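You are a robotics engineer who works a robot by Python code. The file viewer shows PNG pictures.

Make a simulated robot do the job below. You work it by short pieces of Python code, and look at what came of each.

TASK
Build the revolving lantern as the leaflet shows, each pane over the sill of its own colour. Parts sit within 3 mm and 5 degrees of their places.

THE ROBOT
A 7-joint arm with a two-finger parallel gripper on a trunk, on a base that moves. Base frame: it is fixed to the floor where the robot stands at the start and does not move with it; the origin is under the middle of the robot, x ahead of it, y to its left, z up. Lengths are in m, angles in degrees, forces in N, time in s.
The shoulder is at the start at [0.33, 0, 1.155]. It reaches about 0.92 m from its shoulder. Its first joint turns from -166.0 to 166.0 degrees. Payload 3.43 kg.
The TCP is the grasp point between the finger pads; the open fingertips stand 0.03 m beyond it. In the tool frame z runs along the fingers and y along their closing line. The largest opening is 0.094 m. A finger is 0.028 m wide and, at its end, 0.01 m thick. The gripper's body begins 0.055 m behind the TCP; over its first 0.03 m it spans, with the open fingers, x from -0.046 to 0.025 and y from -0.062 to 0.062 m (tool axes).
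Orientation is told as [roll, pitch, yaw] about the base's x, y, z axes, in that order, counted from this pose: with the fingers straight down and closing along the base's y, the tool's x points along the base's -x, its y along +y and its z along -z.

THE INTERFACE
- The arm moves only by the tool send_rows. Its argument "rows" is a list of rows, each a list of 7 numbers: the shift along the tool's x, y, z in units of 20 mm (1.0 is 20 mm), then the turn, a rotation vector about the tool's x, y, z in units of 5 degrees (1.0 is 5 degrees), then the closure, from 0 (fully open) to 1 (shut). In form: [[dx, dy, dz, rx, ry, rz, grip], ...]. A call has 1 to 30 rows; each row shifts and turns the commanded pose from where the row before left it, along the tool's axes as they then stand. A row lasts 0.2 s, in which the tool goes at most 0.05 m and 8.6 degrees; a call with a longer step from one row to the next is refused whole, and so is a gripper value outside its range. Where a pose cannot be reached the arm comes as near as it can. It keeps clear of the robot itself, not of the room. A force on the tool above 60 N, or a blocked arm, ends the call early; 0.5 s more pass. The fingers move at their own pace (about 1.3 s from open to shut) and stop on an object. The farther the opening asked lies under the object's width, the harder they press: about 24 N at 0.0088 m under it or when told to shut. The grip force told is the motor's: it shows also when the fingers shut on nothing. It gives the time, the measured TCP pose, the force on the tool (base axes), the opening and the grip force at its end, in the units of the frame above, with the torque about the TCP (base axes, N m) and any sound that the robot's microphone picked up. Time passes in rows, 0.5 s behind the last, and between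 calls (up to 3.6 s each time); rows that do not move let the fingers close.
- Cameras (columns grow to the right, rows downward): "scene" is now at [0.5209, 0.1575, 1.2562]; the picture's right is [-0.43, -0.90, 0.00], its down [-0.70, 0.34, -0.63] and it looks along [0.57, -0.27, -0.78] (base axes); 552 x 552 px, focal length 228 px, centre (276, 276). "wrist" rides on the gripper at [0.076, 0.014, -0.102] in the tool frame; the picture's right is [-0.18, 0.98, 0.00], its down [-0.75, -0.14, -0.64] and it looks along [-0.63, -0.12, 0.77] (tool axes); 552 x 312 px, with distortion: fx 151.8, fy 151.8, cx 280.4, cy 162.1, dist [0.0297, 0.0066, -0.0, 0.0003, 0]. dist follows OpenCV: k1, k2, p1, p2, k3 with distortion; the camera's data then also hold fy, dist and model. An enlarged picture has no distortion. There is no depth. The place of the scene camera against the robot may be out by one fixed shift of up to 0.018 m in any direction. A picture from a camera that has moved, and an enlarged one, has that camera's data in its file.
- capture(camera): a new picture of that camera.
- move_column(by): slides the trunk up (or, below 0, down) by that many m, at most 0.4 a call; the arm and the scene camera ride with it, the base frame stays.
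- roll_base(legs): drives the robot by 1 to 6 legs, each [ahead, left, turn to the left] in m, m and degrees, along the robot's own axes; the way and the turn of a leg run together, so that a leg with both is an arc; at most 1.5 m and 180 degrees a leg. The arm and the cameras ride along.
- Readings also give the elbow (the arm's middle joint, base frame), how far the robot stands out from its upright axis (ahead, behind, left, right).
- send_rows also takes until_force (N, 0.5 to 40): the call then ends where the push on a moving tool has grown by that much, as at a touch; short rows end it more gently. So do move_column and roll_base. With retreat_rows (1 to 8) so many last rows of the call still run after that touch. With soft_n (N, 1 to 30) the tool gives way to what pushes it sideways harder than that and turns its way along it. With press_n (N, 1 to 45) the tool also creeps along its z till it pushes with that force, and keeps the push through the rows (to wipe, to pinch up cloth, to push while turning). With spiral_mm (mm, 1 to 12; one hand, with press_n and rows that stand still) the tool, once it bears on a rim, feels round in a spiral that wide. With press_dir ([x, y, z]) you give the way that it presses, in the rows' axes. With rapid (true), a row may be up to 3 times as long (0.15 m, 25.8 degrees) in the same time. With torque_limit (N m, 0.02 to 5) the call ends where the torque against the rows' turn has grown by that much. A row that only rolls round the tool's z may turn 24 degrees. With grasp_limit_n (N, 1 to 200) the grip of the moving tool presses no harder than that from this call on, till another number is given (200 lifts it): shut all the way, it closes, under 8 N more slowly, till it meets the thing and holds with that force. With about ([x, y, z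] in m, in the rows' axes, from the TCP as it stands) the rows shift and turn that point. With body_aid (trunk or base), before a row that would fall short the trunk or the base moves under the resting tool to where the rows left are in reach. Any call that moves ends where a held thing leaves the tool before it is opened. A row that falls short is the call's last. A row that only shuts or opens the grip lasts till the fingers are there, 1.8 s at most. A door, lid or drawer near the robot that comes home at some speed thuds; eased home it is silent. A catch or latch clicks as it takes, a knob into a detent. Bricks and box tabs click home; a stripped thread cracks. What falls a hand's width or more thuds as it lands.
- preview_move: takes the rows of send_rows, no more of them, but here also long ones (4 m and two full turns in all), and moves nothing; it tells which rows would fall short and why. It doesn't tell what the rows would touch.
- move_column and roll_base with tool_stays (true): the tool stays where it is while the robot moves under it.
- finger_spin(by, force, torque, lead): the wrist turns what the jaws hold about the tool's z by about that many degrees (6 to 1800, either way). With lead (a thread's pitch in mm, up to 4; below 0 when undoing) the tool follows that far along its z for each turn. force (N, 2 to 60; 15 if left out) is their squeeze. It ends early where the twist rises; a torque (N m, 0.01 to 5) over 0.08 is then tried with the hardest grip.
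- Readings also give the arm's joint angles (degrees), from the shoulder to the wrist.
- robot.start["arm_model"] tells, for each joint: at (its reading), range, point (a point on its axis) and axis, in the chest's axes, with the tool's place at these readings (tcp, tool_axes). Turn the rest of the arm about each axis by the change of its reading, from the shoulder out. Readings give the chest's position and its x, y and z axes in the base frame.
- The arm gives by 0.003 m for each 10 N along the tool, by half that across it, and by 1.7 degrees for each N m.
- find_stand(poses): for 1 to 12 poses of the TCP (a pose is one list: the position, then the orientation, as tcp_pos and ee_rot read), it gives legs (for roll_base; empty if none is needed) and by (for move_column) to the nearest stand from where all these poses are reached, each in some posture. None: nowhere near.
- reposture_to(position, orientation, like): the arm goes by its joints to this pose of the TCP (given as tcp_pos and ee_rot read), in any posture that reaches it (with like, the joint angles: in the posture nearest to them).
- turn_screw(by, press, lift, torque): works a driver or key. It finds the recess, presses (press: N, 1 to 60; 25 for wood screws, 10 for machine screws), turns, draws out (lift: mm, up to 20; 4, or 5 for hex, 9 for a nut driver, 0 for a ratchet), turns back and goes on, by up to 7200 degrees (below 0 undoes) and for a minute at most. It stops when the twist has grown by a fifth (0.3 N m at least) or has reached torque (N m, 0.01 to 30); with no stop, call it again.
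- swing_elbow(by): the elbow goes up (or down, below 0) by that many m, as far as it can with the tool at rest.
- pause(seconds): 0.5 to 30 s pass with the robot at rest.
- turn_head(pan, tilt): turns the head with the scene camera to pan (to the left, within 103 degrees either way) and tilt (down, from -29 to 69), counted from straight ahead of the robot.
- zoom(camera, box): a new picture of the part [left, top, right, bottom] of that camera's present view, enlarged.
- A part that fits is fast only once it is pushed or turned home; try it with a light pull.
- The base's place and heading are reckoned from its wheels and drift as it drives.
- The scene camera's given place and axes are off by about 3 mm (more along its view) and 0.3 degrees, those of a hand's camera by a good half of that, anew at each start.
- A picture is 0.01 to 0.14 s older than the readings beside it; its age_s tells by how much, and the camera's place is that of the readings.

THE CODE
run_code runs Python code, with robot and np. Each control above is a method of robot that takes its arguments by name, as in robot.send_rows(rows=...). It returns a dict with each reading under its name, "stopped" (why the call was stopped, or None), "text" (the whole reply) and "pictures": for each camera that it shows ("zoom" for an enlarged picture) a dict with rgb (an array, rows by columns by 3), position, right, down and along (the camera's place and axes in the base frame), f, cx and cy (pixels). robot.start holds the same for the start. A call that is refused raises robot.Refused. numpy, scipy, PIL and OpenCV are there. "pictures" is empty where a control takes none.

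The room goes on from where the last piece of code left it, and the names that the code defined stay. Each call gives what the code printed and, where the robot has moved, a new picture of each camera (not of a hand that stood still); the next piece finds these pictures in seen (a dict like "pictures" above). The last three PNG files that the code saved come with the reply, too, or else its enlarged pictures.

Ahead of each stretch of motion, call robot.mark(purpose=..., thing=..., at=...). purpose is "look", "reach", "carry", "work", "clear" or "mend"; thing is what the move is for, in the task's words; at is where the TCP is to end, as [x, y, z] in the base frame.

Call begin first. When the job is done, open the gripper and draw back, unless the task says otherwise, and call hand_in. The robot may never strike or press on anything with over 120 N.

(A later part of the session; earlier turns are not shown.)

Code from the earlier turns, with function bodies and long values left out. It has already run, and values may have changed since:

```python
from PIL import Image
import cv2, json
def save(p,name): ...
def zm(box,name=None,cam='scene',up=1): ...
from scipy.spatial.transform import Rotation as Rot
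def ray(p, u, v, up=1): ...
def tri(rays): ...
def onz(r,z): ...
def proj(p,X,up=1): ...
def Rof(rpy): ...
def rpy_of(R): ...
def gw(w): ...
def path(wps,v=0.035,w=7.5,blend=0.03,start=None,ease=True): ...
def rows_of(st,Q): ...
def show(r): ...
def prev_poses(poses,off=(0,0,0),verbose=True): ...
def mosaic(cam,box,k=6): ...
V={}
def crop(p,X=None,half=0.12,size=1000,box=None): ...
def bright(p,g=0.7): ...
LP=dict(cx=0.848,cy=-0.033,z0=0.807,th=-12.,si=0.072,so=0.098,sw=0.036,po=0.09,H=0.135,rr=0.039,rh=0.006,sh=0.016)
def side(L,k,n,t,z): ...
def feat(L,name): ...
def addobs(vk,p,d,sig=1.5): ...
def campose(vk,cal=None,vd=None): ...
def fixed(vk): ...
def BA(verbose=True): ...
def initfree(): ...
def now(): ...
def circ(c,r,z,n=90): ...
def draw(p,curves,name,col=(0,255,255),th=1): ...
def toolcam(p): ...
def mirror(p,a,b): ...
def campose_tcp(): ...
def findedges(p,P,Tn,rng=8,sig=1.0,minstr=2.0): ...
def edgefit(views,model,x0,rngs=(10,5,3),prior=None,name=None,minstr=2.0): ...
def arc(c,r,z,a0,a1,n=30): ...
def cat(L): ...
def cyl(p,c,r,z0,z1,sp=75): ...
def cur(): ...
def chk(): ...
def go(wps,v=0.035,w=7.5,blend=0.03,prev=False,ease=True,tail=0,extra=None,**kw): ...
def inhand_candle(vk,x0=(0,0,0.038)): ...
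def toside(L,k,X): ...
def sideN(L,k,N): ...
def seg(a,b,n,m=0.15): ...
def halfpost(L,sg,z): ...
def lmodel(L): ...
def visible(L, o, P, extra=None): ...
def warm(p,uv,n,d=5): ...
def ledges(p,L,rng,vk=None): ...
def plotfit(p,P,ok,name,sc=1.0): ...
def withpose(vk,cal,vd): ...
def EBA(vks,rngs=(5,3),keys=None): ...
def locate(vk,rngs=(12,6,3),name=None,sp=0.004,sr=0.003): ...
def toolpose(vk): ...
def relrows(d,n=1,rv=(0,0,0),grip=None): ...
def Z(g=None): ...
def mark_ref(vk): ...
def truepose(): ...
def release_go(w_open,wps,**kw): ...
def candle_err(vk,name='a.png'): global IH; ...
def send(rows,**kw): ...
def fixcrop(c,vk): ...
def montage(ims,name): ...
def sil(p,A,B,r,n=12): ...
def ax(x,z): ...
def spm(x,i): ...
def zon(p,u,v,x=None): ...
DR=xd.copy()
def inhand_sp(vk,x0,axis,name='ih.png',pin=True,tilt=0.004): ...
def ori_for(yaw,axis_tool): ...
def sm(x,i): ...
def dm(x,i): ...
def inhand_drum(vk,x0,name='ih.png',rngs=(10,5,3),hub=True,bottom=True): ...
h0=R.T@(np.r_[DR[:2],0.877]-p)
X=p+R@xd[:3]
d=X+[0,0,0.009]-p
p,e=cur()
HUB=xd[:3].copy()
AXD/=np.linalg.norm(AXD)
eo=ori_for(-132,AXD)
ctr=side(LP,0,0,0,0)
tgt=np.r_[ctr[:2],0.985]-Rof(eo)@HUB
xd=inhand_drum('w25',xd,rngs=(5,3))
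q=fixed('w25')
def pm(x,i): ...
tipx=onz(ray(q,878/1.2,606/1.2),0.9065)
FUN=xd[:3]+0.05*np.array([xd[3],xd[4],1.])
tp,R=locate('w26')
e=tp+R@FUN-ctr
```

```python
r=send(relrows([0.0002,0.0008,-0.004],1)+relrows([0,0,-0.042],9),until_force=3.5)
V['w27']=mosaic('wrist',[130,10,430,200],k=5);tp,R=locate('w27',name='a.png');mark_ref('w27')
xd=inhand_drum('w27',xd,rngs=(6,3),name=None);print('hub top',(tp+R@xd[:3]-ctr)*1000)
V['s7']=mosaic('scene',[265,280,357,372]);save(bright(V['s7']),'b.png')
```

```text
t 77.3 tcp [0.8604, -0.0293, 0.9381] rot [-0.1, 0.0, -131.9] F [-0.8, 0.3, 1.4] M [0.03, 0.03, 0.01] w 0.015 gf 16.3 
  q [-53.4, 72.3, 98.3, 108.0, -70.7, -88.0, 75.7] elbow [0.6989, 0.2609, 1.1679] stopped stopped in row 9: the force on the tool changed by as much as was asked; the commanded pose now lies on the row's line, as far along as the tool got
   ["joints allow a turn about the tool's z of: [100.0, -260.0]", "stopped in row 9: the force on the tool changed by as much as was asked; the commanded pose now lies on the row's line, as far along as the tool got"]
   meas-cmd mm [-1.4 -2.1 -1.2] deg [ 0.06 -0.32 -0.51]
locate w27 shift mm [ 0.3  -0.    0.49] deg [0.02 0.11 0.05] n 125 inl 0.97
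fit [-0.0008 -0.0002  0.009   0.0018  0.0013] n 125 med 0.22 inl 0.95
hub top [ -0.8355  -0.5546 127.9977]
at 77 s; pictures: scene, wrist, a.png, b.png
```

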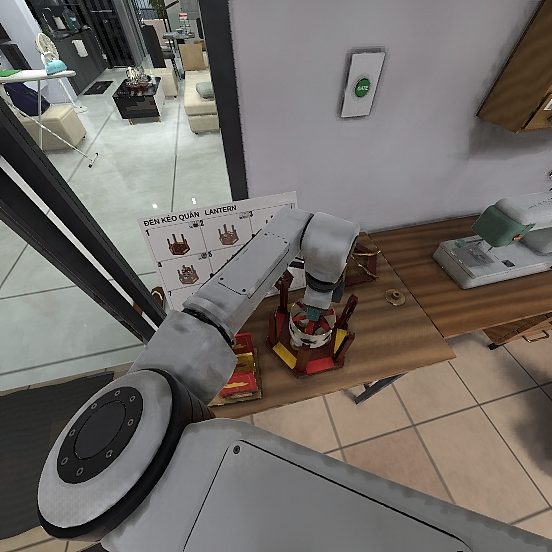

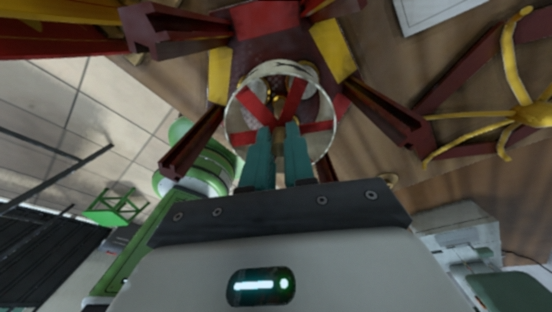

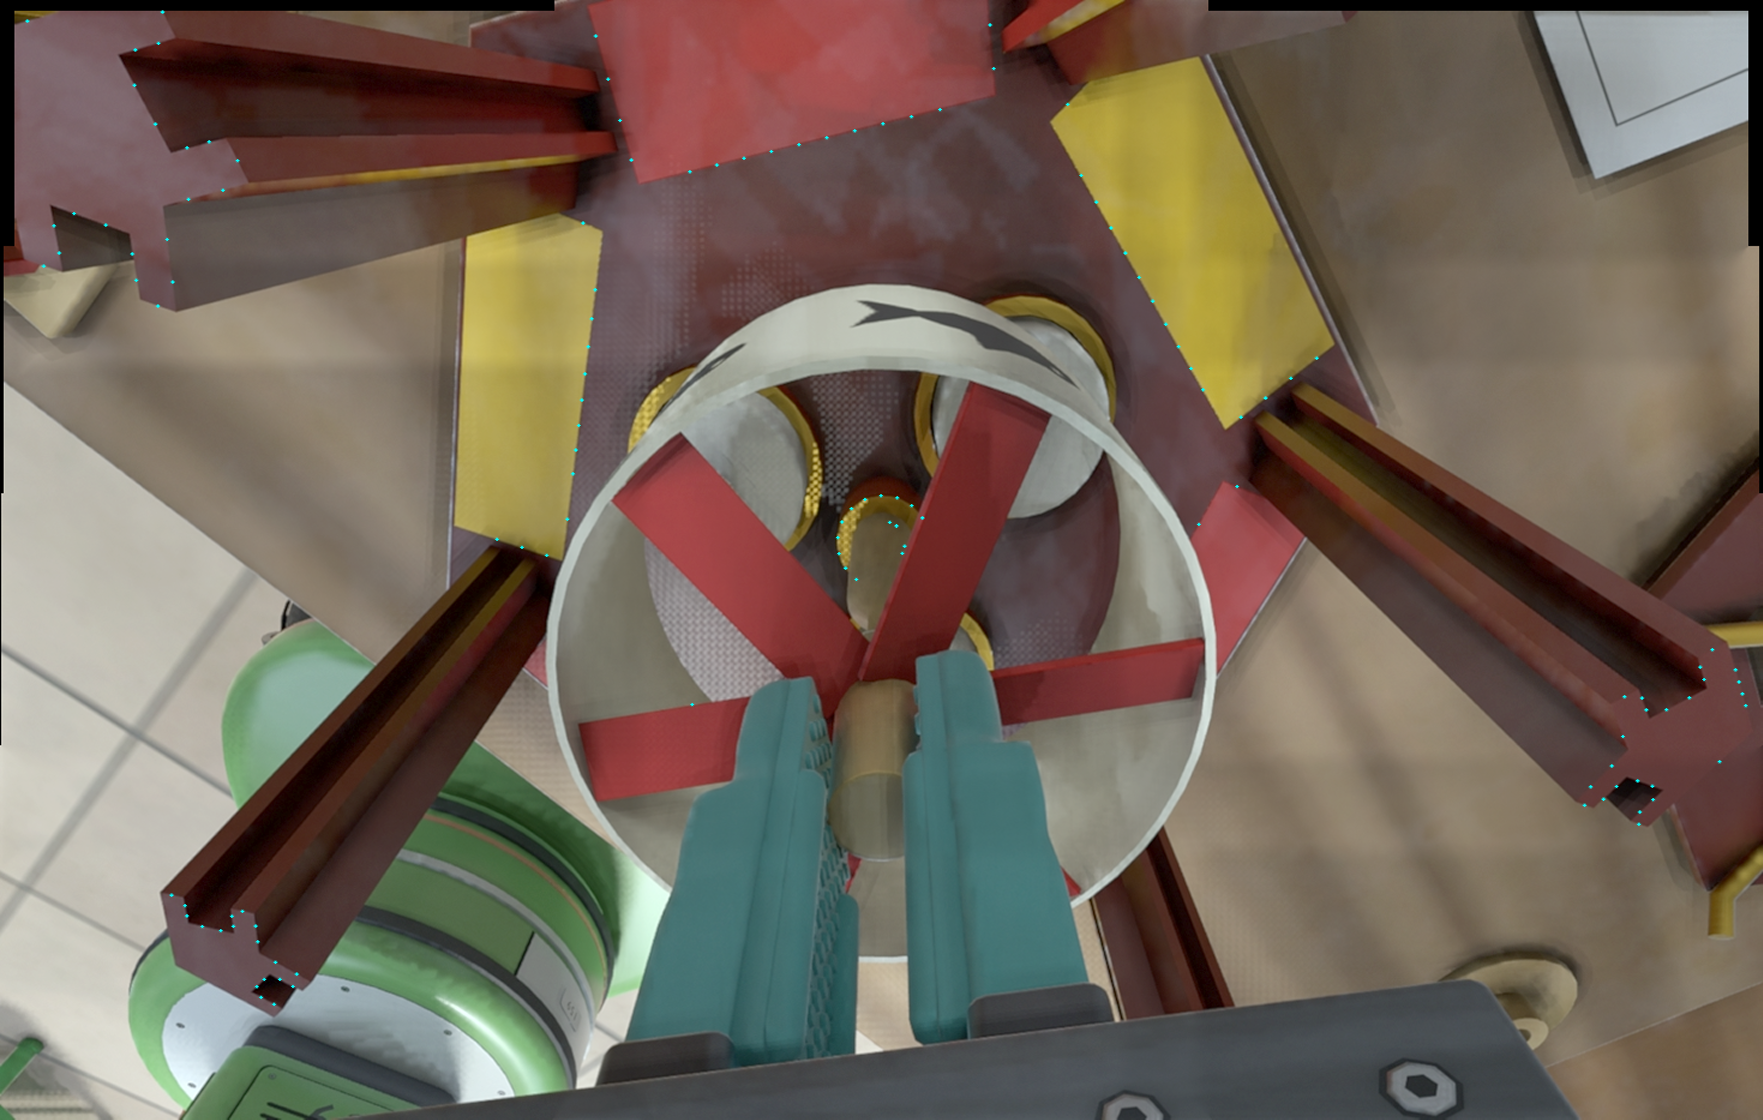

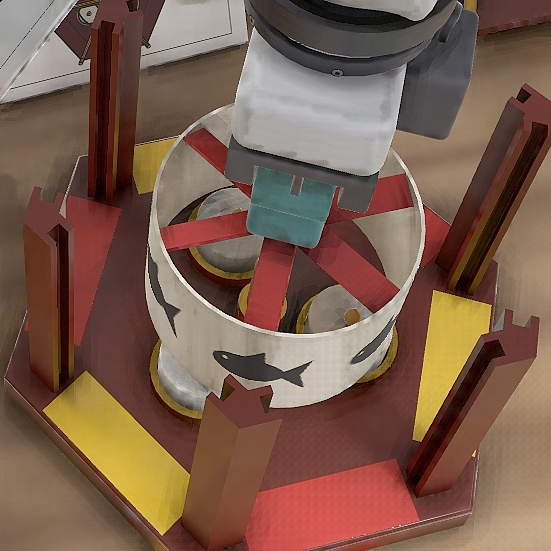

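```python
CP={k:crop(fixed(k),[0.85,0.225,0.88],0.15,1200) for k in['s0','s1','s2']}
for k,n in zip(CP,'abc'): save(bright(CP[k],0.8),n+'.png')
```

```text
at 77 s; pictures: a.png, b.png, c.png
```

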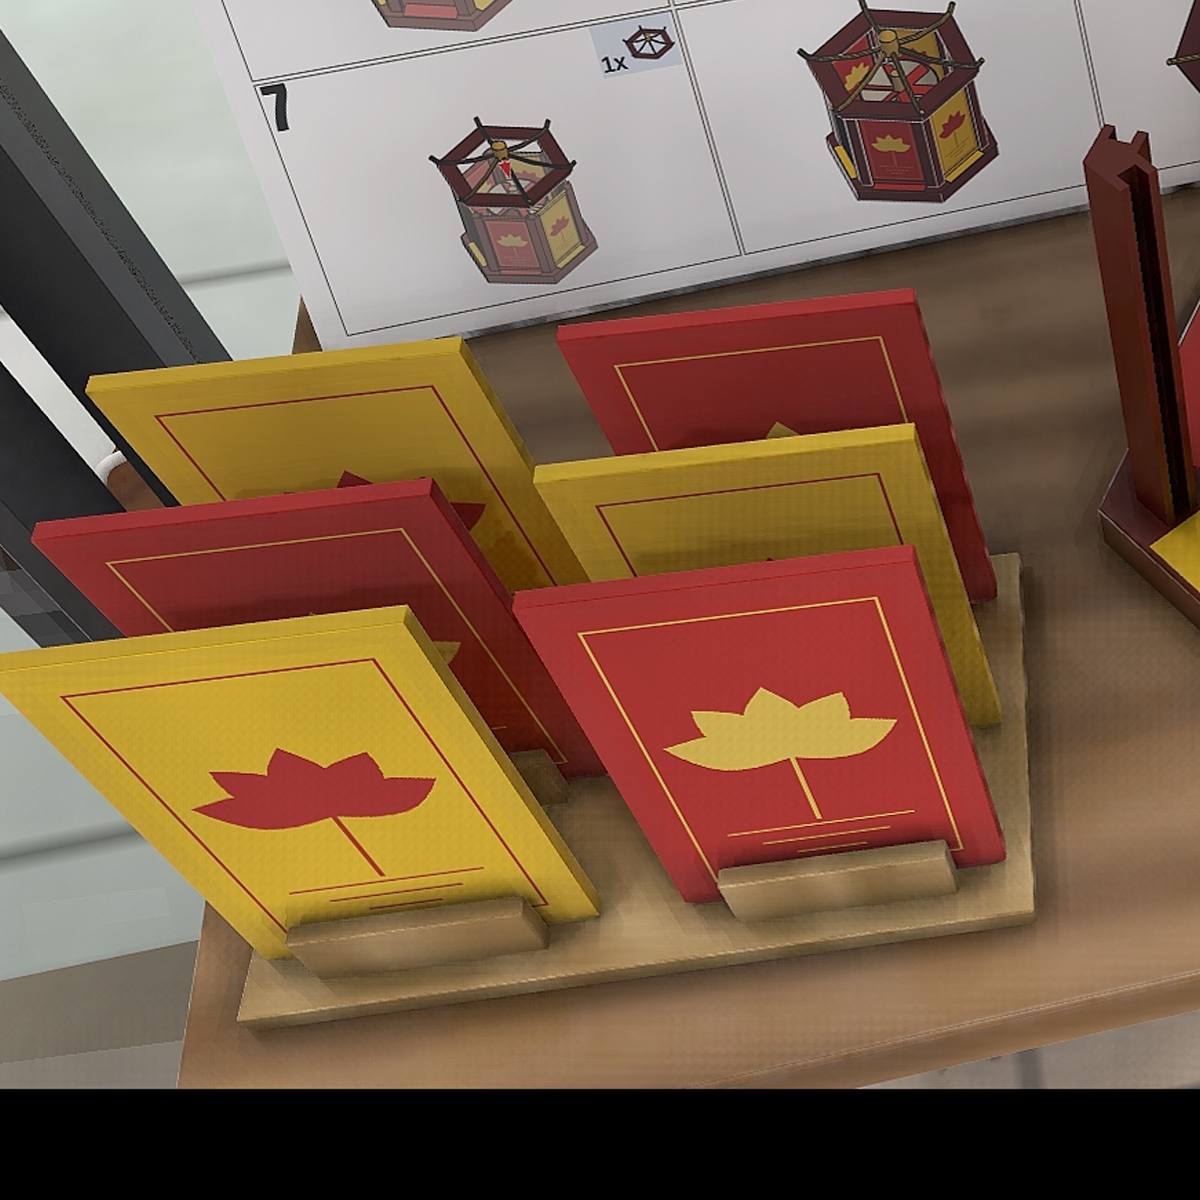

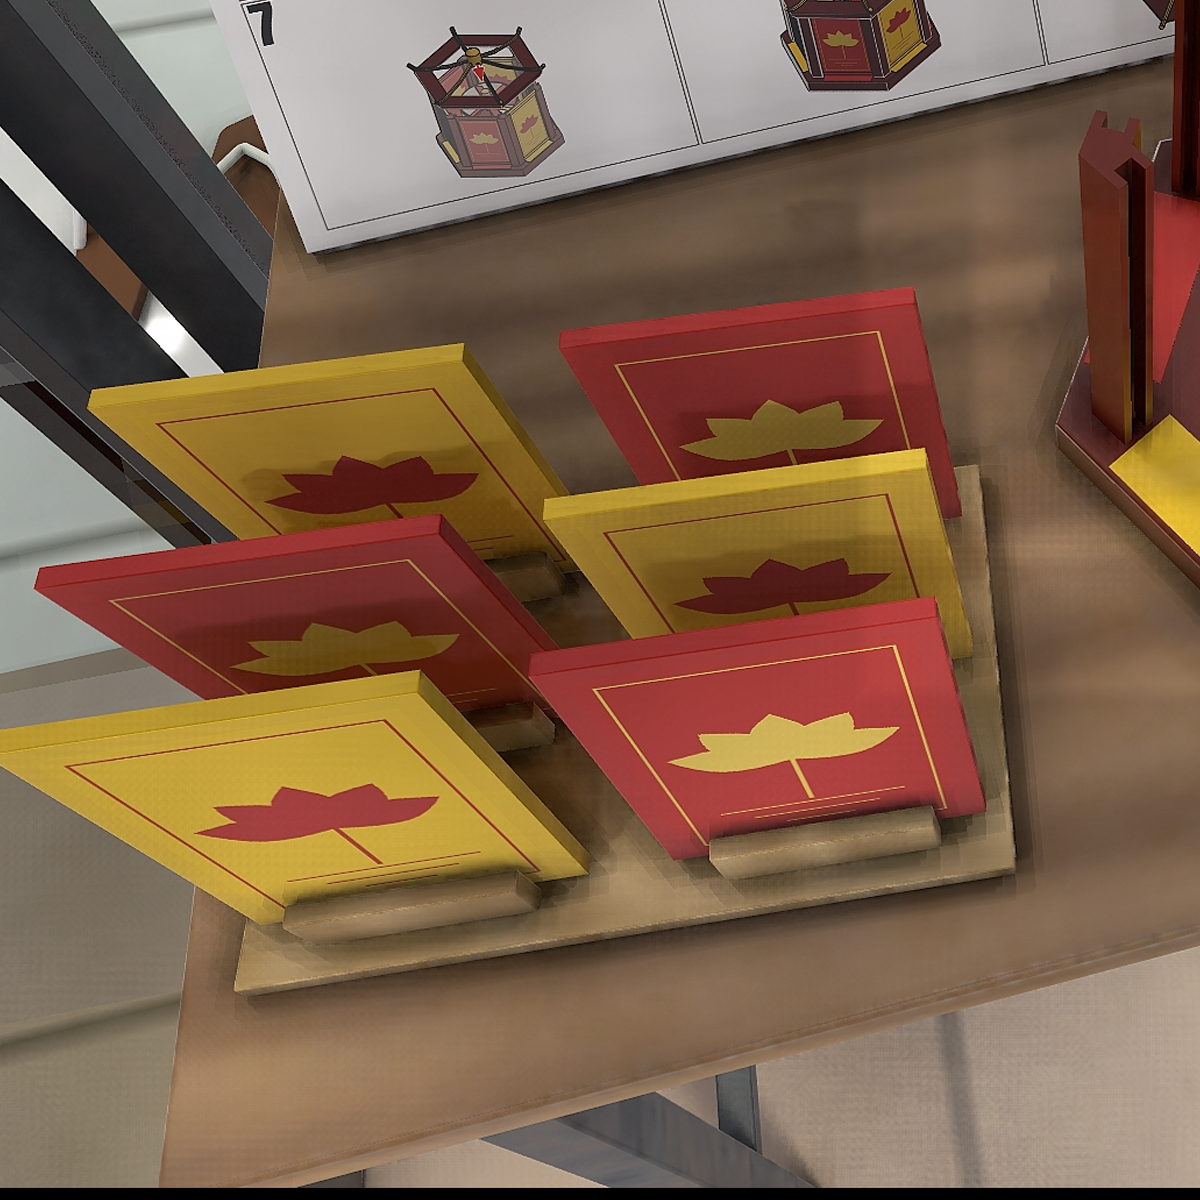

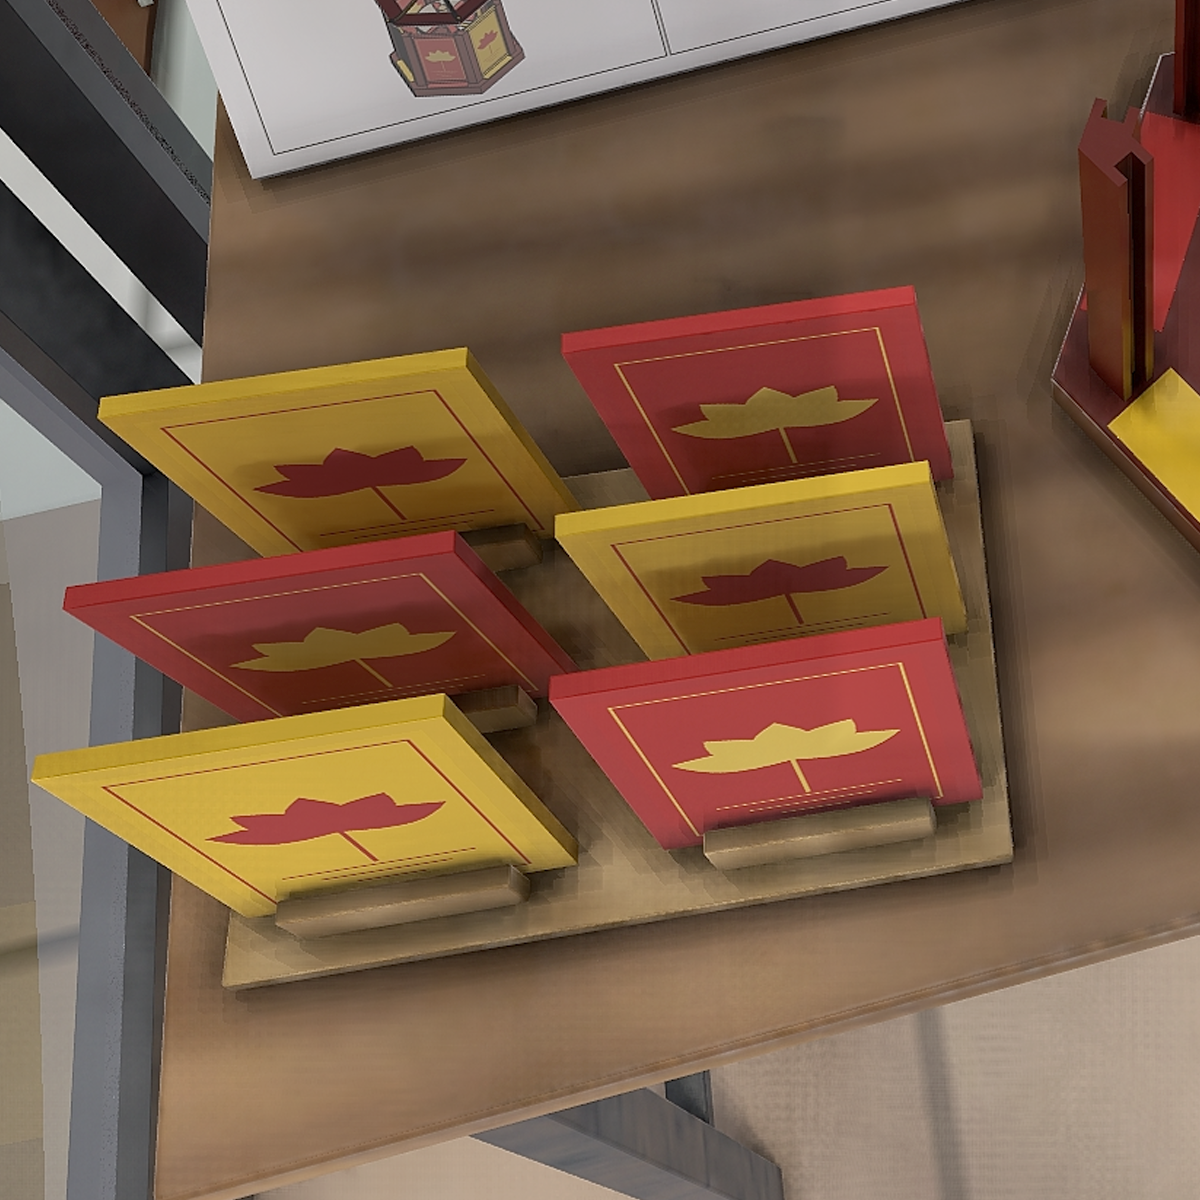

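```python
pts={'Rfar':[[(560,325),(561,332),(563,334)],[(915,288),(914,287),(914,286)]],
'Rmid':[[(536,466),(545,499),(556,515)],[(915,424),(924,448),(929,461)]],
'Rnear':[[(515,592),(530,654),(550,678)],[(915,545),(936,597),(940,617)]],
'Lfar':[[(90,376),(92,390),(101,398)],[(461,337),(463,343),(467,347)]],
'Lmid':[[(36,522),(39,568),(67,587)],[(432,478),(441,514),(455,530)]],
'Lnear':[[None,None,(34,753)],[(407,605),(419,670),(444,693)]]}
PN={}
def tri3(l):
    rs=[ray(CP[k],*uv) for k,uv in zip(['s0','s1','s2'],l) if uv]
    return tri(rs)[0] if len(rs)>1 else None
for k,(a,b) in pts.items():
    B=tri3(b);A=tri3(a)
    if A is None: A=onz(ray(CP['s2'],*a[2]),B[2])
    d=A-B;ang=np.degrees(np.arctan2(d[1],d[0]))-90;n=np.array([np.cos(np.radians(ang)),np.sin(np.radians(ang)),0])
    PN[k]=((A+B)/2-0.0025*n,ang);print(k,A,B,'w',np.linalg.norm(d).round(4),'normal',ang.round(2),PN[k][0])
print(tri3([(1003,860),(985,812),(981,799)]),tri3([(686,901),(675,860),(666,849)]),tri3([(598,915),(587,873),(577,864)]))
z=PN['Rnear'][0][2];print(onz(ray(CP['s2'],550,702),z)-onz(ray(CP['s2'],550,678),z),onz(ray(CP['s2'],32,779),z)-onz(ray(CP['s2'],34,753),z))
print('holder top',tri3([(718,884),(709,853),(704,845)]))
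print('post',tri([ray(CP['s0'],232,360),ray(CP['s1'],274,240),ray(CP['s2'],212,160)]))
for k,uv in[('s0',(0,370)),('s1',(0,180)),('s2',(0,190)),('s2',(0,375))]:
    o,d=ray(CP[k],*uv);print(k,o[:2],np.degrees(np.arctan2(d[1],d[0])))
```

```text
Rfar [0.8975 0.2103 0.9275] [0.8723 0.1275 0.9272] w 0.0866 normal -16.97 [0.8825 0.1696 0.9273]
Rmid [0.8552 0.2238 0.9268] [0.8297 0.1407 0.9264] w 0.0869 normal -17.01 [0.8401 0.183  0.9266]
Rnear [0.8204 0.2345 0.9271] [0.7952 0.1513 0.9262] w 0.0869 normal -16.84 [0.8054 0.1936 0.9267]
Lfar [0.9301 0.3157 0.9272] [0.905  0.2328 0.9268] w 0.0866 normal -16.86 [0.9152 0.275  0.927 ]
Lmid [0.8869 0.3287 0.9277] [0.8617 0.2459 0.927 ] w 0.0865 normal -16.88 [0.8719 0.288  0.9273]
Lnear [0.8538 0.3398 0.9267] [0.8275 0.2566 0.9267] w 0.0872 normal -17.49 [0.8383 0.2989 0.9267]
[0.7863 0.1547 0.7933] [0.8114 0.2366 0.7943] [0.819  0.2597 0.7921]
[-0.0049  0.0013  0.    ] [-0.0053  0.001   0.    ]
holder top [0.8045 0.2258 0.8075]
post (array([1.0797, 0.3187, 0.7915]), [np.float64(0.011888265214750192), np.float64(0.006387047479687404), np.float64(0.005707510444193022)])
s0 [0.5226 0.1677] 21.79767549954762
s1 [0.6529 0.168 ] 25.038831695908787
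s2 [0.6522 0.1681] 25.21956597674396
s2 [0.6522 0.1681] 29.833294842548277
at 77 s; pictures: none, as the robot has not moved
```

```python
PW,PT,PH=0.087,0.005,0.136
def paneR(ang,lean,pitch=0):
    return Rot.from_euler('ZYX',[ang,lean,pitch],degrees=True).as_matrix()   # columns: normal, width, up
def panepts(top,Rp,W,T,H,n=14):
    L=[]
    C_=lambda a,b,c: top+Rp@np.array([a*T/2,b*W/2,-c*H])
    for a in(1,-1):
        L.append(seg(C_(a,-1,0),C_(a,1,0),n,0.06))
        for b in(1,-1): L.append(seg(C_(a,b,0),C_(a,b,1),n,0.04))
        L.append(seg(C_(a,-1,1),C_(a,-0.72,1),3,0.2));L.append(seg(C_(a,1,1),C_(a,0.72,1),3,0.2))
    return cat(L)
def boxocc(o,P,top,Rp,W,T,H,shr=0.0003):
    A=(P-top)@Rp;D=(o-top)@Rp-A;lo=np.array([-T/2+shr,-W/2+shr,-H+shr]);hi=np.array([T/2-shr,W/2-shr,-shr])
    with np.errstate(divide='ignore',invalid='ignore'): t1=(lo-A)/D;t2=(hi-A)/D
    tn=np.minimum(t1,t2).max(1);tf=np.maximum(t1,t2).min(1);return (tf>np.maximum(tn,0))&(tn<1)
names=list(PN);lean0={'Rnear':2,'Lnear':2,'Rmid':-2,'Lmid':-2,'Rfar':-2,'Lfar':-2}
x0=np.r_[PW,PT,PH,0.927,np.concatenate([[*PN[k][0][:2],-16.9,lean0[k]] for k in names])]
def boxes(x): return [(np.r_[x[4+4*i:6+4*i],x[3]],paneR(*x[6+4*i:8+4*i])) for i in range(6)]
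vs=[fixed(k) for k in('s0','s1','s2')]
def allp(x): return cat([panepts(t,R_,*x[:3]) for t,R_ in boxes(x)])
for it,rngs in enumerate([(10,5),(5,3)]):
    P=allp(x0)[0];MK=[]
    for p_ in vs:
        m=np.ones(len(P),bool)
        for t,R_ in boxes(x0): m&=~boxocc(p_['position'],P,t,R_,*x0[:3])
        MK.append(m)
    x0=edgefit(vs,lambda x,i:tuple(a[MK[i]] for a in allp(x)),x0,rngs=rngs,name='a.png' if it else None)
PW,PT,PH=x0[:3];SLOT={}
for k,(t,R_),i in zip(names,boxes(x0),range(6)):
    b=t-R_[:,2]*(PH-0.008);SLOT[k]=(np.r_[b[:2],x0[3]],x0[6+4*i],t,x0[7+4*i]);print(k,'top',t,'slot',b[:2],x0[6+4*i:8+4*i])
```

```text
fit [  0.087    0.0049   0.1347   0.927    0.8832   0.1699 -16.9817  -1.8432   0.8401   0.1831 -16.9897  -1.8927   0.8057   0.1938 -17.0753   1.7618
   0.9155   0.2751 -17.0634  -1.8434   0.8725   0.2883 -17.1298  -1.8004   0.8379   0.2988 -17.0419   1.8472] n 1190 med 0.26 inl 0.86
fit [  0.087    0.0049   0.1341   0.927    0.8832   0.1699 -17.0084  -1.7709   0.8401   0.1831 -17.0449  -1.8305   0.8056   0.1937 -17.0707   1.8184
   0.9155   0.2751 -17.0806  -1.8148   0.8726   0.2884 -17.1283  -1.9364   0.8379   0.2988 -17.0627   1.8837] n 1126 med 0.22 inl 0.92
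Rfar top [0.8833 0.1699 0.927 ] slot [0.887  0.1687] [-17.0084  -1.7709]
Rmid top [0.8402 0.1831 0.927 ] slot [0.844  0.1819] [-17.0449  -1.8305]
Rnear top [0.8057 0.1937 0.927 ] slot [0.8018 0.1949] [-17.0706   1.8184]
Lfar top [0.9155 0.2751 0.927 ] slot [0.9193 0.2739] [-17.0806  -1.8148]
Lmid top [0.8726 0.2884 0.927 ] slot [0.8766 0.2872] [-17.1283  -1.9364]
Lnear top [0.838  0.2988 0.927 ] slot [0.834 0.3  ] [-17.0627   1.8837]
at 77 s; pictures: a.png
```

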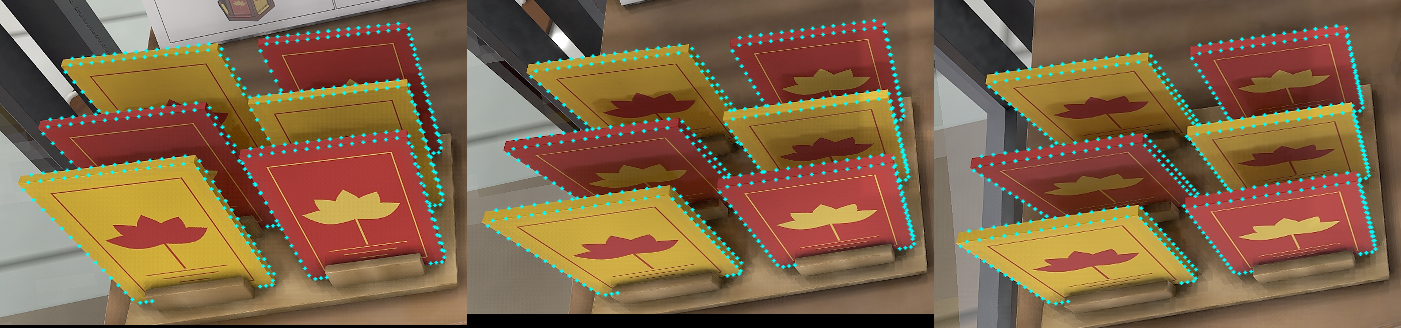

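```python
p,e=cur();sl=SLOT['Rmid'][0]
robot.mark(purpose='reach',thing='yellow pane',at=[float(sl[0]),float(sl[1]),0.927])
r=release_go(0.028,[([p[0],p[1],1.0],[0,0,-132]),([sl[0],sl[1],1.0],[0,0,-107.05],gw(0.022)),([sl[0],sl[1],0.968],[0,0,-107.05])],blend=[0.025,0.03],tail=0)
V['w28']=mosaic('wrist',[215,20,345,190],k=6);save(bright(V['w28']),'a.png')
V['s8']=mosaic('scene',[265,280,357,372]);save(bright(V['s8']),'b.png')
```

```text
t 80.4 tcp [0.8428, 0.1838, 0.968] rot [-0.1, 0.0, -107.0] F [0.9, -0.3, 0.4] M [-0.01, 0.01, -0.02] w 0.0226 gf 0.0 
  q [-80.7, 75.8, 95.1, 105.0, -75.0, -88.9, 81.9] elbow [0.5585, 0.3481, 1.1923] stopped None
   ["joints allow a turn about the tool's z of: [90.0, -260.0]"]
   meas-cmd mm [ 0.5 -1.3  0.4] deg [ 0.07 -0.25 -0.41]
pose [0.8441 0.1826 0.9695] [  -0.07   -0.01 -106.94]
   err mm [0.1 0.7 1.5]
at 80 s; pictures: scene, wrist, a.png, b.png
```

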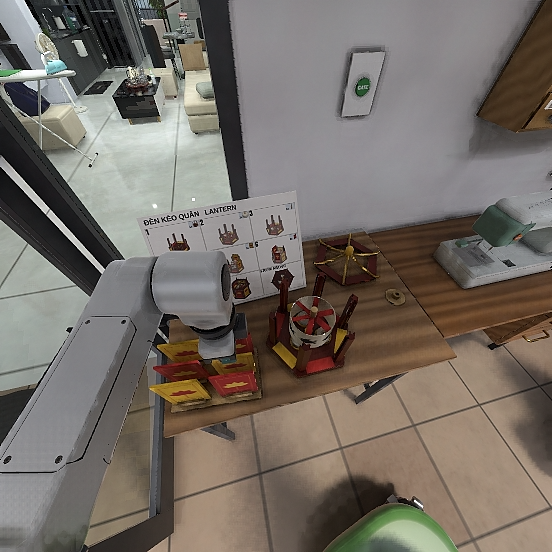

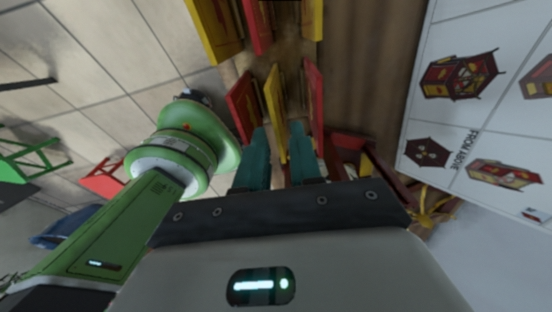

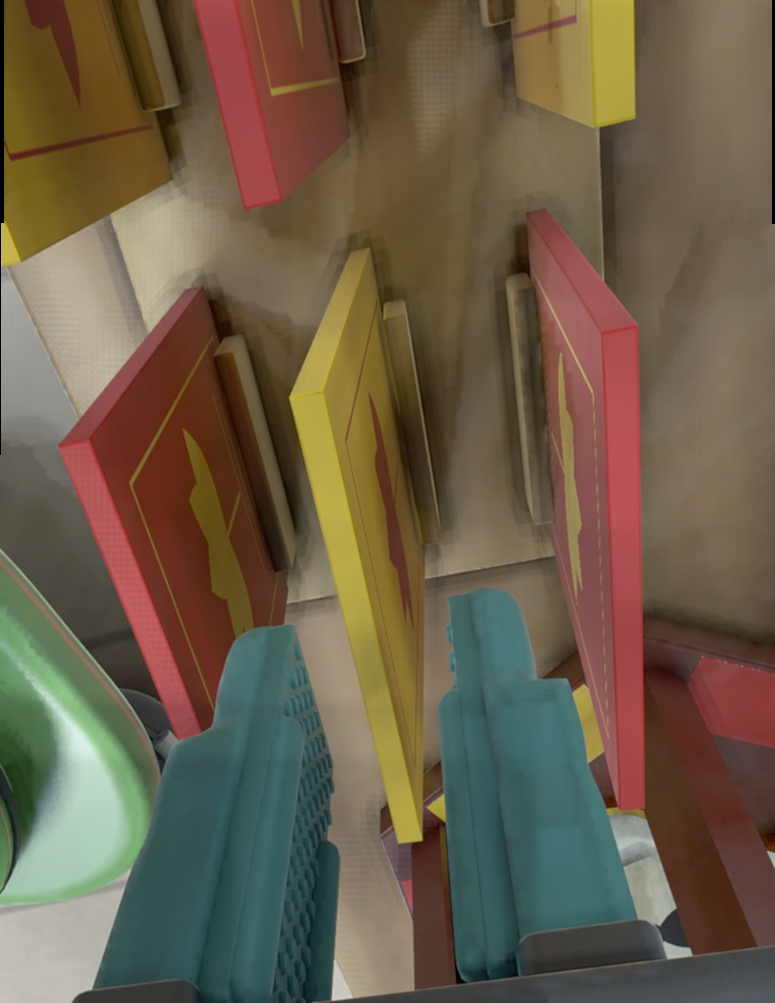

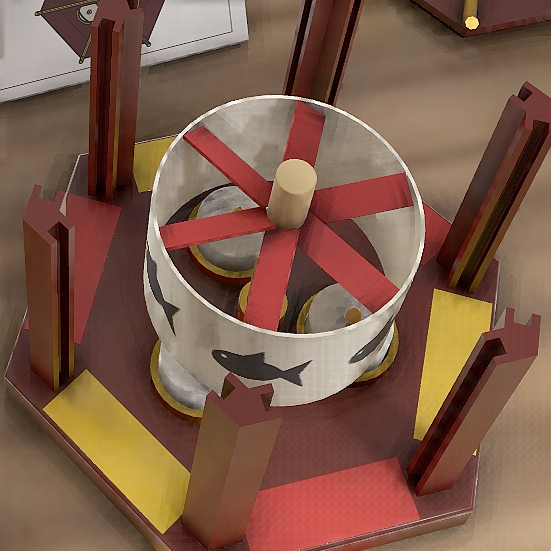

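```python
V['sL']=mosaic('scene',[150,225,300,310],k=6)
q=fixed('sL')
A=np.array([1.0053,-0.1086,0.7886]);B=np.array([1.0721,0.304,0.785]);Cc=np.array([1.1611,-0.1352,1.0434])
u=(A-B)/np.linalg.norm(A-B);w=Cc-A;w-=(w@u)*u;w/=np.linalg.norm(w)
def rect(q,u0,u1,w0,w1,res=0.00011):
    U,Wv=np.meshgrid(np.arange(u0,u1,res),np.arange(w1,w0,-res));P=B+U.reshape(-1,1)*u+Wv.reshape(-1,1)*w
    uv=proj(q,P).astype(np.float32).reshape(*U.shape,2);return cv2.remap(q['rgb'],uv[...,0],uv[...,1],cv2.INTER_CUBIC)
Image.fromarray(rect(fixed('s1'),0.15,0.27,0.08,0.185)).save('a.png')
Image.fromarray(rect(fixed('s1'),0.285,0.405,0.08,0.185)).save('b.png')
f8=fixed('s8')
def dm(x,i):
    P,T=cat([arc((0,0),0.055,-0.0257,0,350,60),arc((0,0),0.055,-0.0957,110,190,20),arc((0,0),0.008,0,0,340,16)]);Rr=Rot.from_rotvec([x[3],x[4],0]).as_matrix();return P@Rr.T+x[:3],T@Rr.T
xx=edgefit([f8],dm,[*ctr[:2],ctr[2]+0.128,0,0],rngs=(6,3),name='c.png');print((xx[:3]-ctr)*1000,np.degrees(xx[3:]))
```

```text
fit [ 0.861  -0.0309  0.9282  0.0217  0.0069] n 78 med 0.23 inl 0.83
[  0.6985  -1.9363 126.6641] [1.2424 0.3931]
at 80 s; pictures: a.png, b.png, c.png
```

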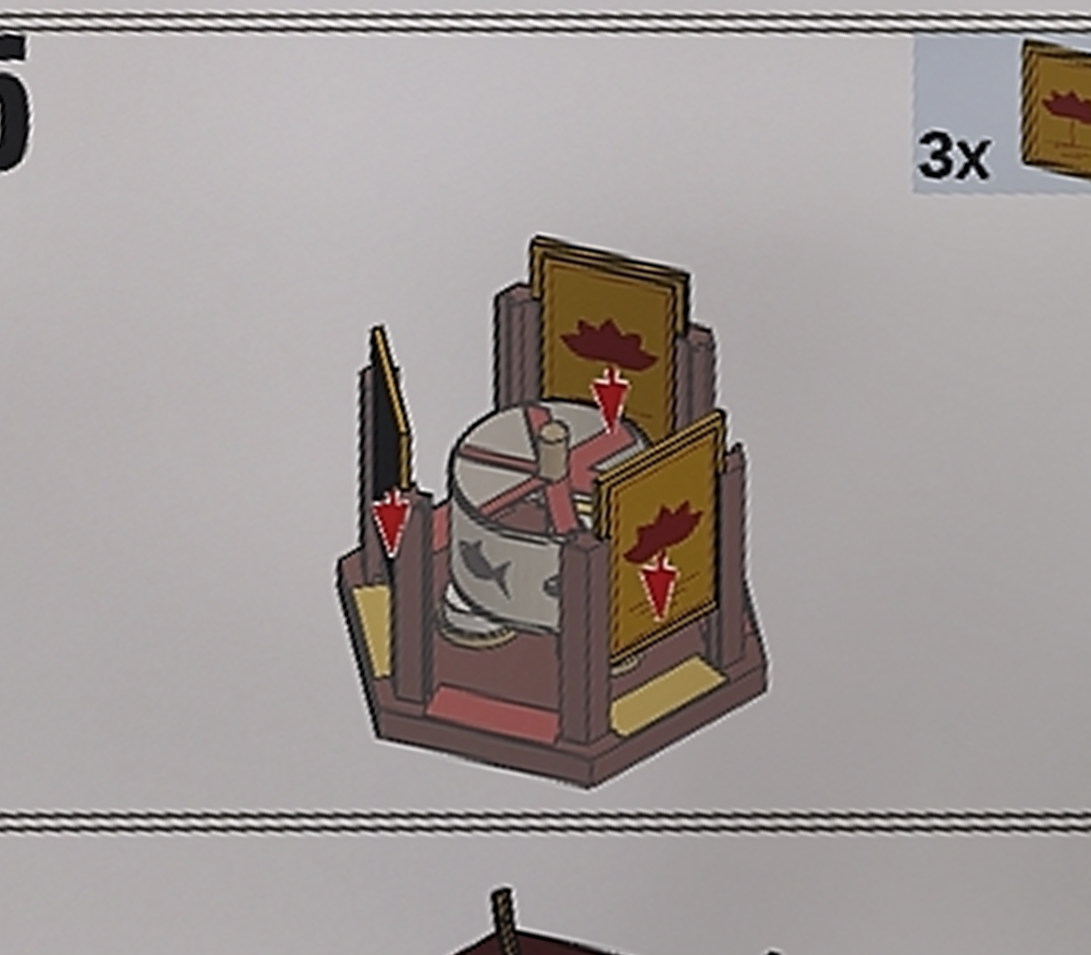

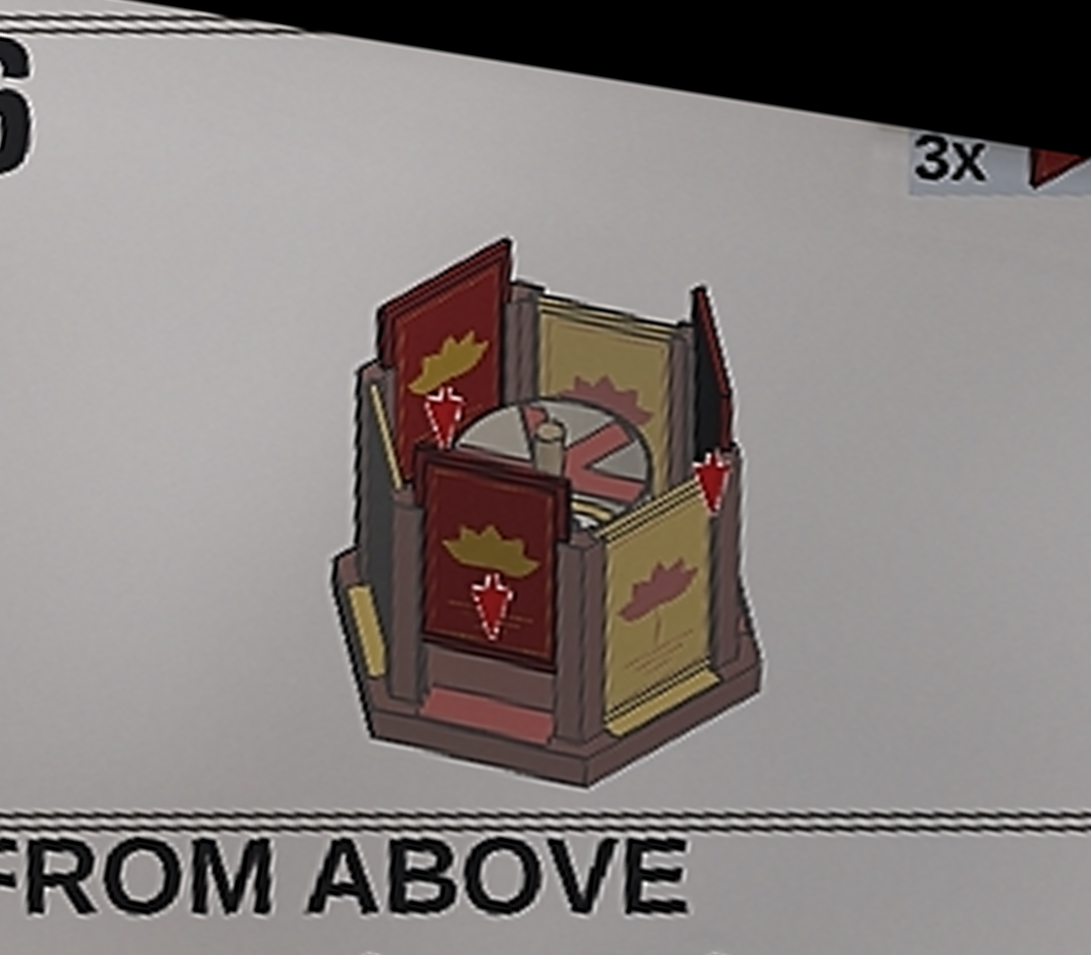

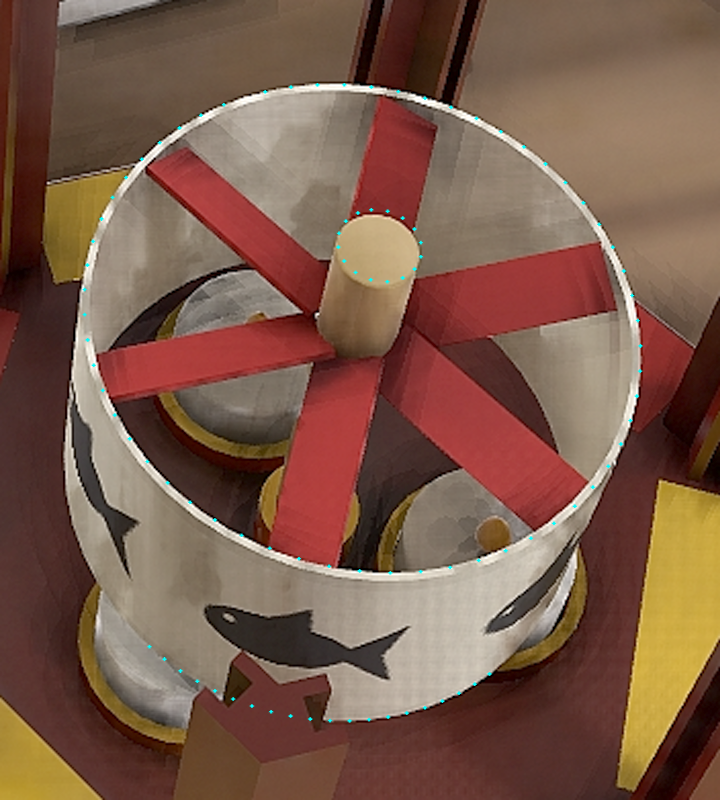

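```python
PW,PT,PH=0.087,0.005,0.1345
def fit_rack(vk,key,name='a.png'):
    q=fixed(vk);sl,ang,top,lean=SLOT[key]
    def m(x,i):
        t=x[:3];Rp=paneR(x[3],x[4]);C_=lambda a,b,c: t+Rp@np.array([a*PT/2,b*PW/2,-c*PH])
        return cat([seg(C_(1,-1,0),C_(1,1,0),14,0.06),seg(C_(-1,-1,0),C_(-1,1,0),14,0.06),seg(C_(1,1,0),C_(1,1,1),12,0.05),seg(C_(-1,1,0),C_(-1,1,1),12,0.05),seg(C_(1,-1,0),C_(-1,-1,0),4,0.25),seg(C_(1,1,0),C_(-1,1,0),3,0.25),seg(C_(1,1,1),C_(-1,1,1),3,0.3)])
    x=edgefit([q],m,[*top,ang,lean],rngs=(14,7,4,3),name=name,minstr=1.0,prior=lambda x:np.array([(x[2]-0.927)/0.001*0.5,(x[3]-ang)/0.3*0.5,(x[4]-lean)/0.3*0.5]))
    b=x[:3]-paneR(x[3],x[4])[:,2]*(PH-0.008);print('slot seen - stored mm',((np.r_[b[:2],x[2]]-sl)*1000).round(1))
    return np.r_[b[:2],x[2]],x[3]
X,ang=fit_rack('w28','Rmid')
```

```text
fit [  0.84     0.1827   0.9278 -17.0292  -1.8919] n 65 med 0.02 inl 0.98
slot seen - stored mm [ 0.  -0.4  0.8]
at 80 s; pictures: a.png
```

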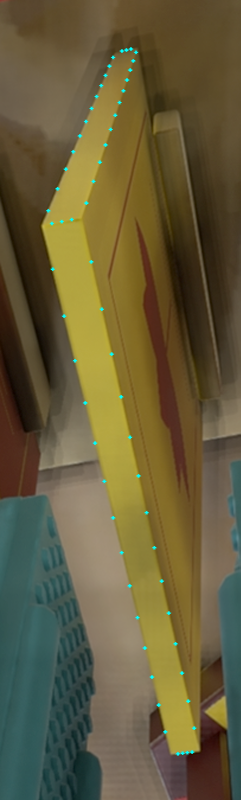

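```python
r=go([([X[0],X[1],0.927],[0,0,-107.03])],v=0.02,extra=Z()+Z(1.0),grasp_limit_n=200)
V['h6']=mosaic('wrist',[234,30,326,190],k=6);save(bright(V['h6']),'a.png')
V['s9']=mosaic('scene',[180,320,272,412]);save(bright(V['s9']),'b.png')
```

```text
t 82.5 tcp [0.8422, 0.1822, 0.9257] rot [-0.1, 0.0, -107.0] F [-0.4, 0.1, 0.1] M [-0.02, 0.0, 0.0] w 0.0086 gf 23.9 
  q [-80.6, 72.6, 99.1, 102.5, -70.9, -85.3, 82.9] elbow [0.5552, 0.3418, 1.1715] stopped None
   ['mean force: [0.11, -0.28, 0.06]', "joints allow a turn about the tool's z of: [90.0, -270.0]"]
   meas-cmd mm [-0.4 -2.  -1.5] deg [ 0.15 -0.22 -0.41]
pose [0.843  0.1808 0.925 ] [  -0.06    0.06 -107.03]
   err mm [-1.  -0.7 -2. ]
at 83 s; pictures: scene, wrist, a.png, b.png
```

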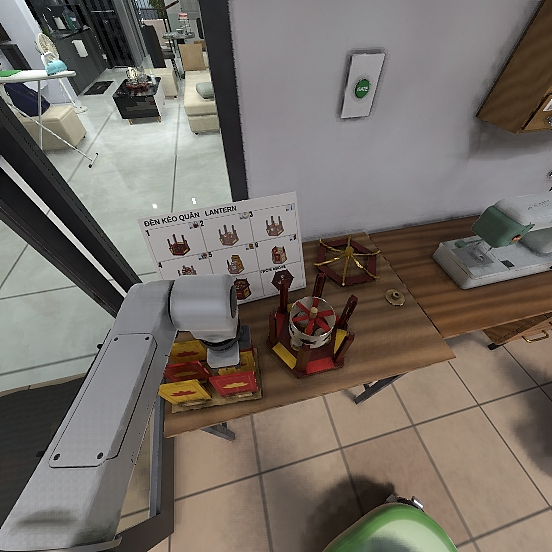

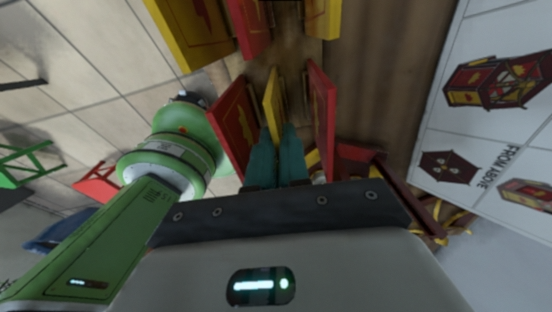

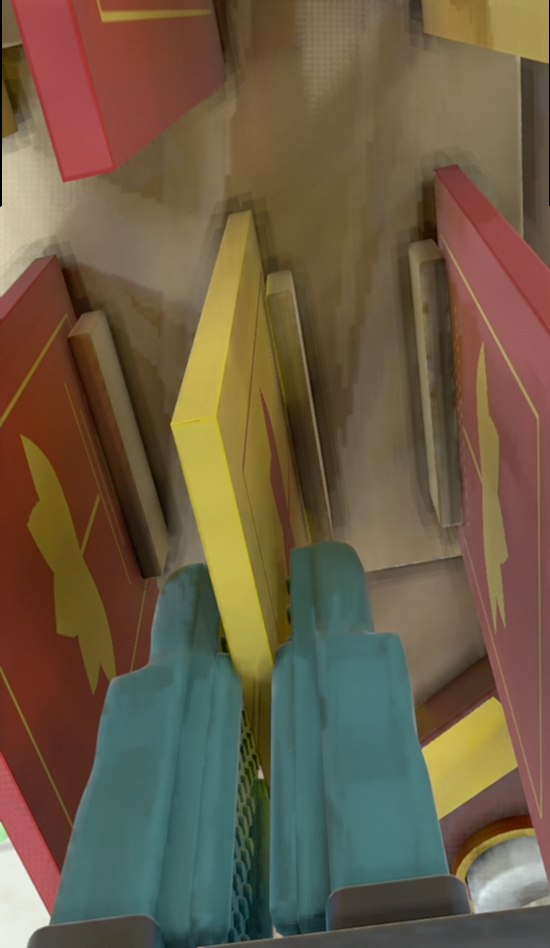

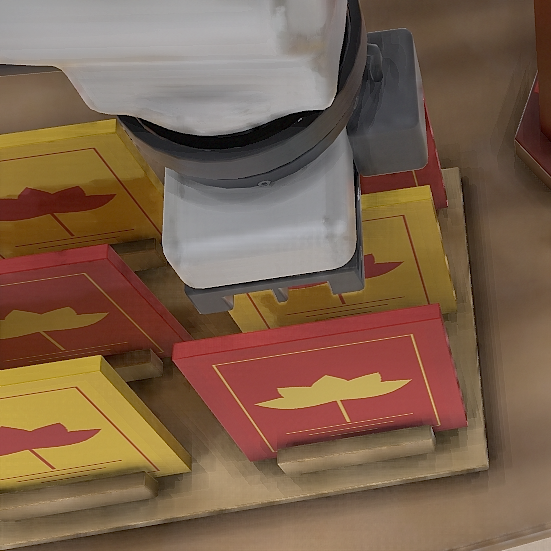

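```python
def hp(x):  # pane frame in the tool: x along width, y normal, z down from the top edge's middle
    return np.array(x[:3]),Rot.from_rotvec(x[3:6]).as_matrix()
def inhand_pane(vk,x0,name='ih.png',rngs=(10,5,3),bottom=True,low=1.0,z0=None):
    q=toolcam(V[vk]);z0=x0[2] if z0 is None else z0
    def m(x,i):
        t,Rp=hp(x);C_=lambda a,b,c: t+Rp@np.array([a*PW/2,b*PT/2,c*PH])
        L=[seg(C_(1,1,0),C_(1,1,low),16,0.04),seg(C_(1,-1,0),C_(1,-1,low),16,0.04),seg(C_(1,1,0),C_(0.45,1,0),8,0.08),seg(C_(1,-1,0),C_(0.45,-1,0),8,0.08),seg(C_(1,1,0),C_(1,-1,0),4,0.25)]
        if low==1: L.append(seg(C_(1,1,1),C_(1,-1,1),4,0.3))
        if bottom and low==1: L.append(seg(C_(1,1,1),C_(-0.7,1,1),16,0.05))
        return cat(L)
    x=edgefit([q],m,x0,rngs=rngs,name=name,minstr=1.0,prior=lambda x:0.5*np.array([(x[2]-z0)/0.001,x[1]/0.0004,x[5]/0.004,x[3]/0.01,x[4]/0.01]))
    t,Rp=hp(x);print('  top mm',(t*1000).round(2),'deg',np.degrees(x[3:6]).round(2),'bottom mm',((t+Rp[:,2]*PH)*1000).round(2));return x
p,e=cur();R=Rof(e);t0=R.T@(X-p);print(t0)
XP=inhand_pane('h6',[t0[0],0,t0[2],0,0,0],bottom=False)
```

```text
[ 0.001   0.0008 -0.0028]
fit [ 0.0012 -0.0001 -0.0022 -0.0048 -0.0014  0.0001] n 61 med 0.04 inl 0.98
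  top mm [ 1.18 -0.06 -2.23] deg [-0.28 -0.08  0.01] bottom mm [  0.99   0.59 132.27]
at 83 s; pictures: ih.png
```

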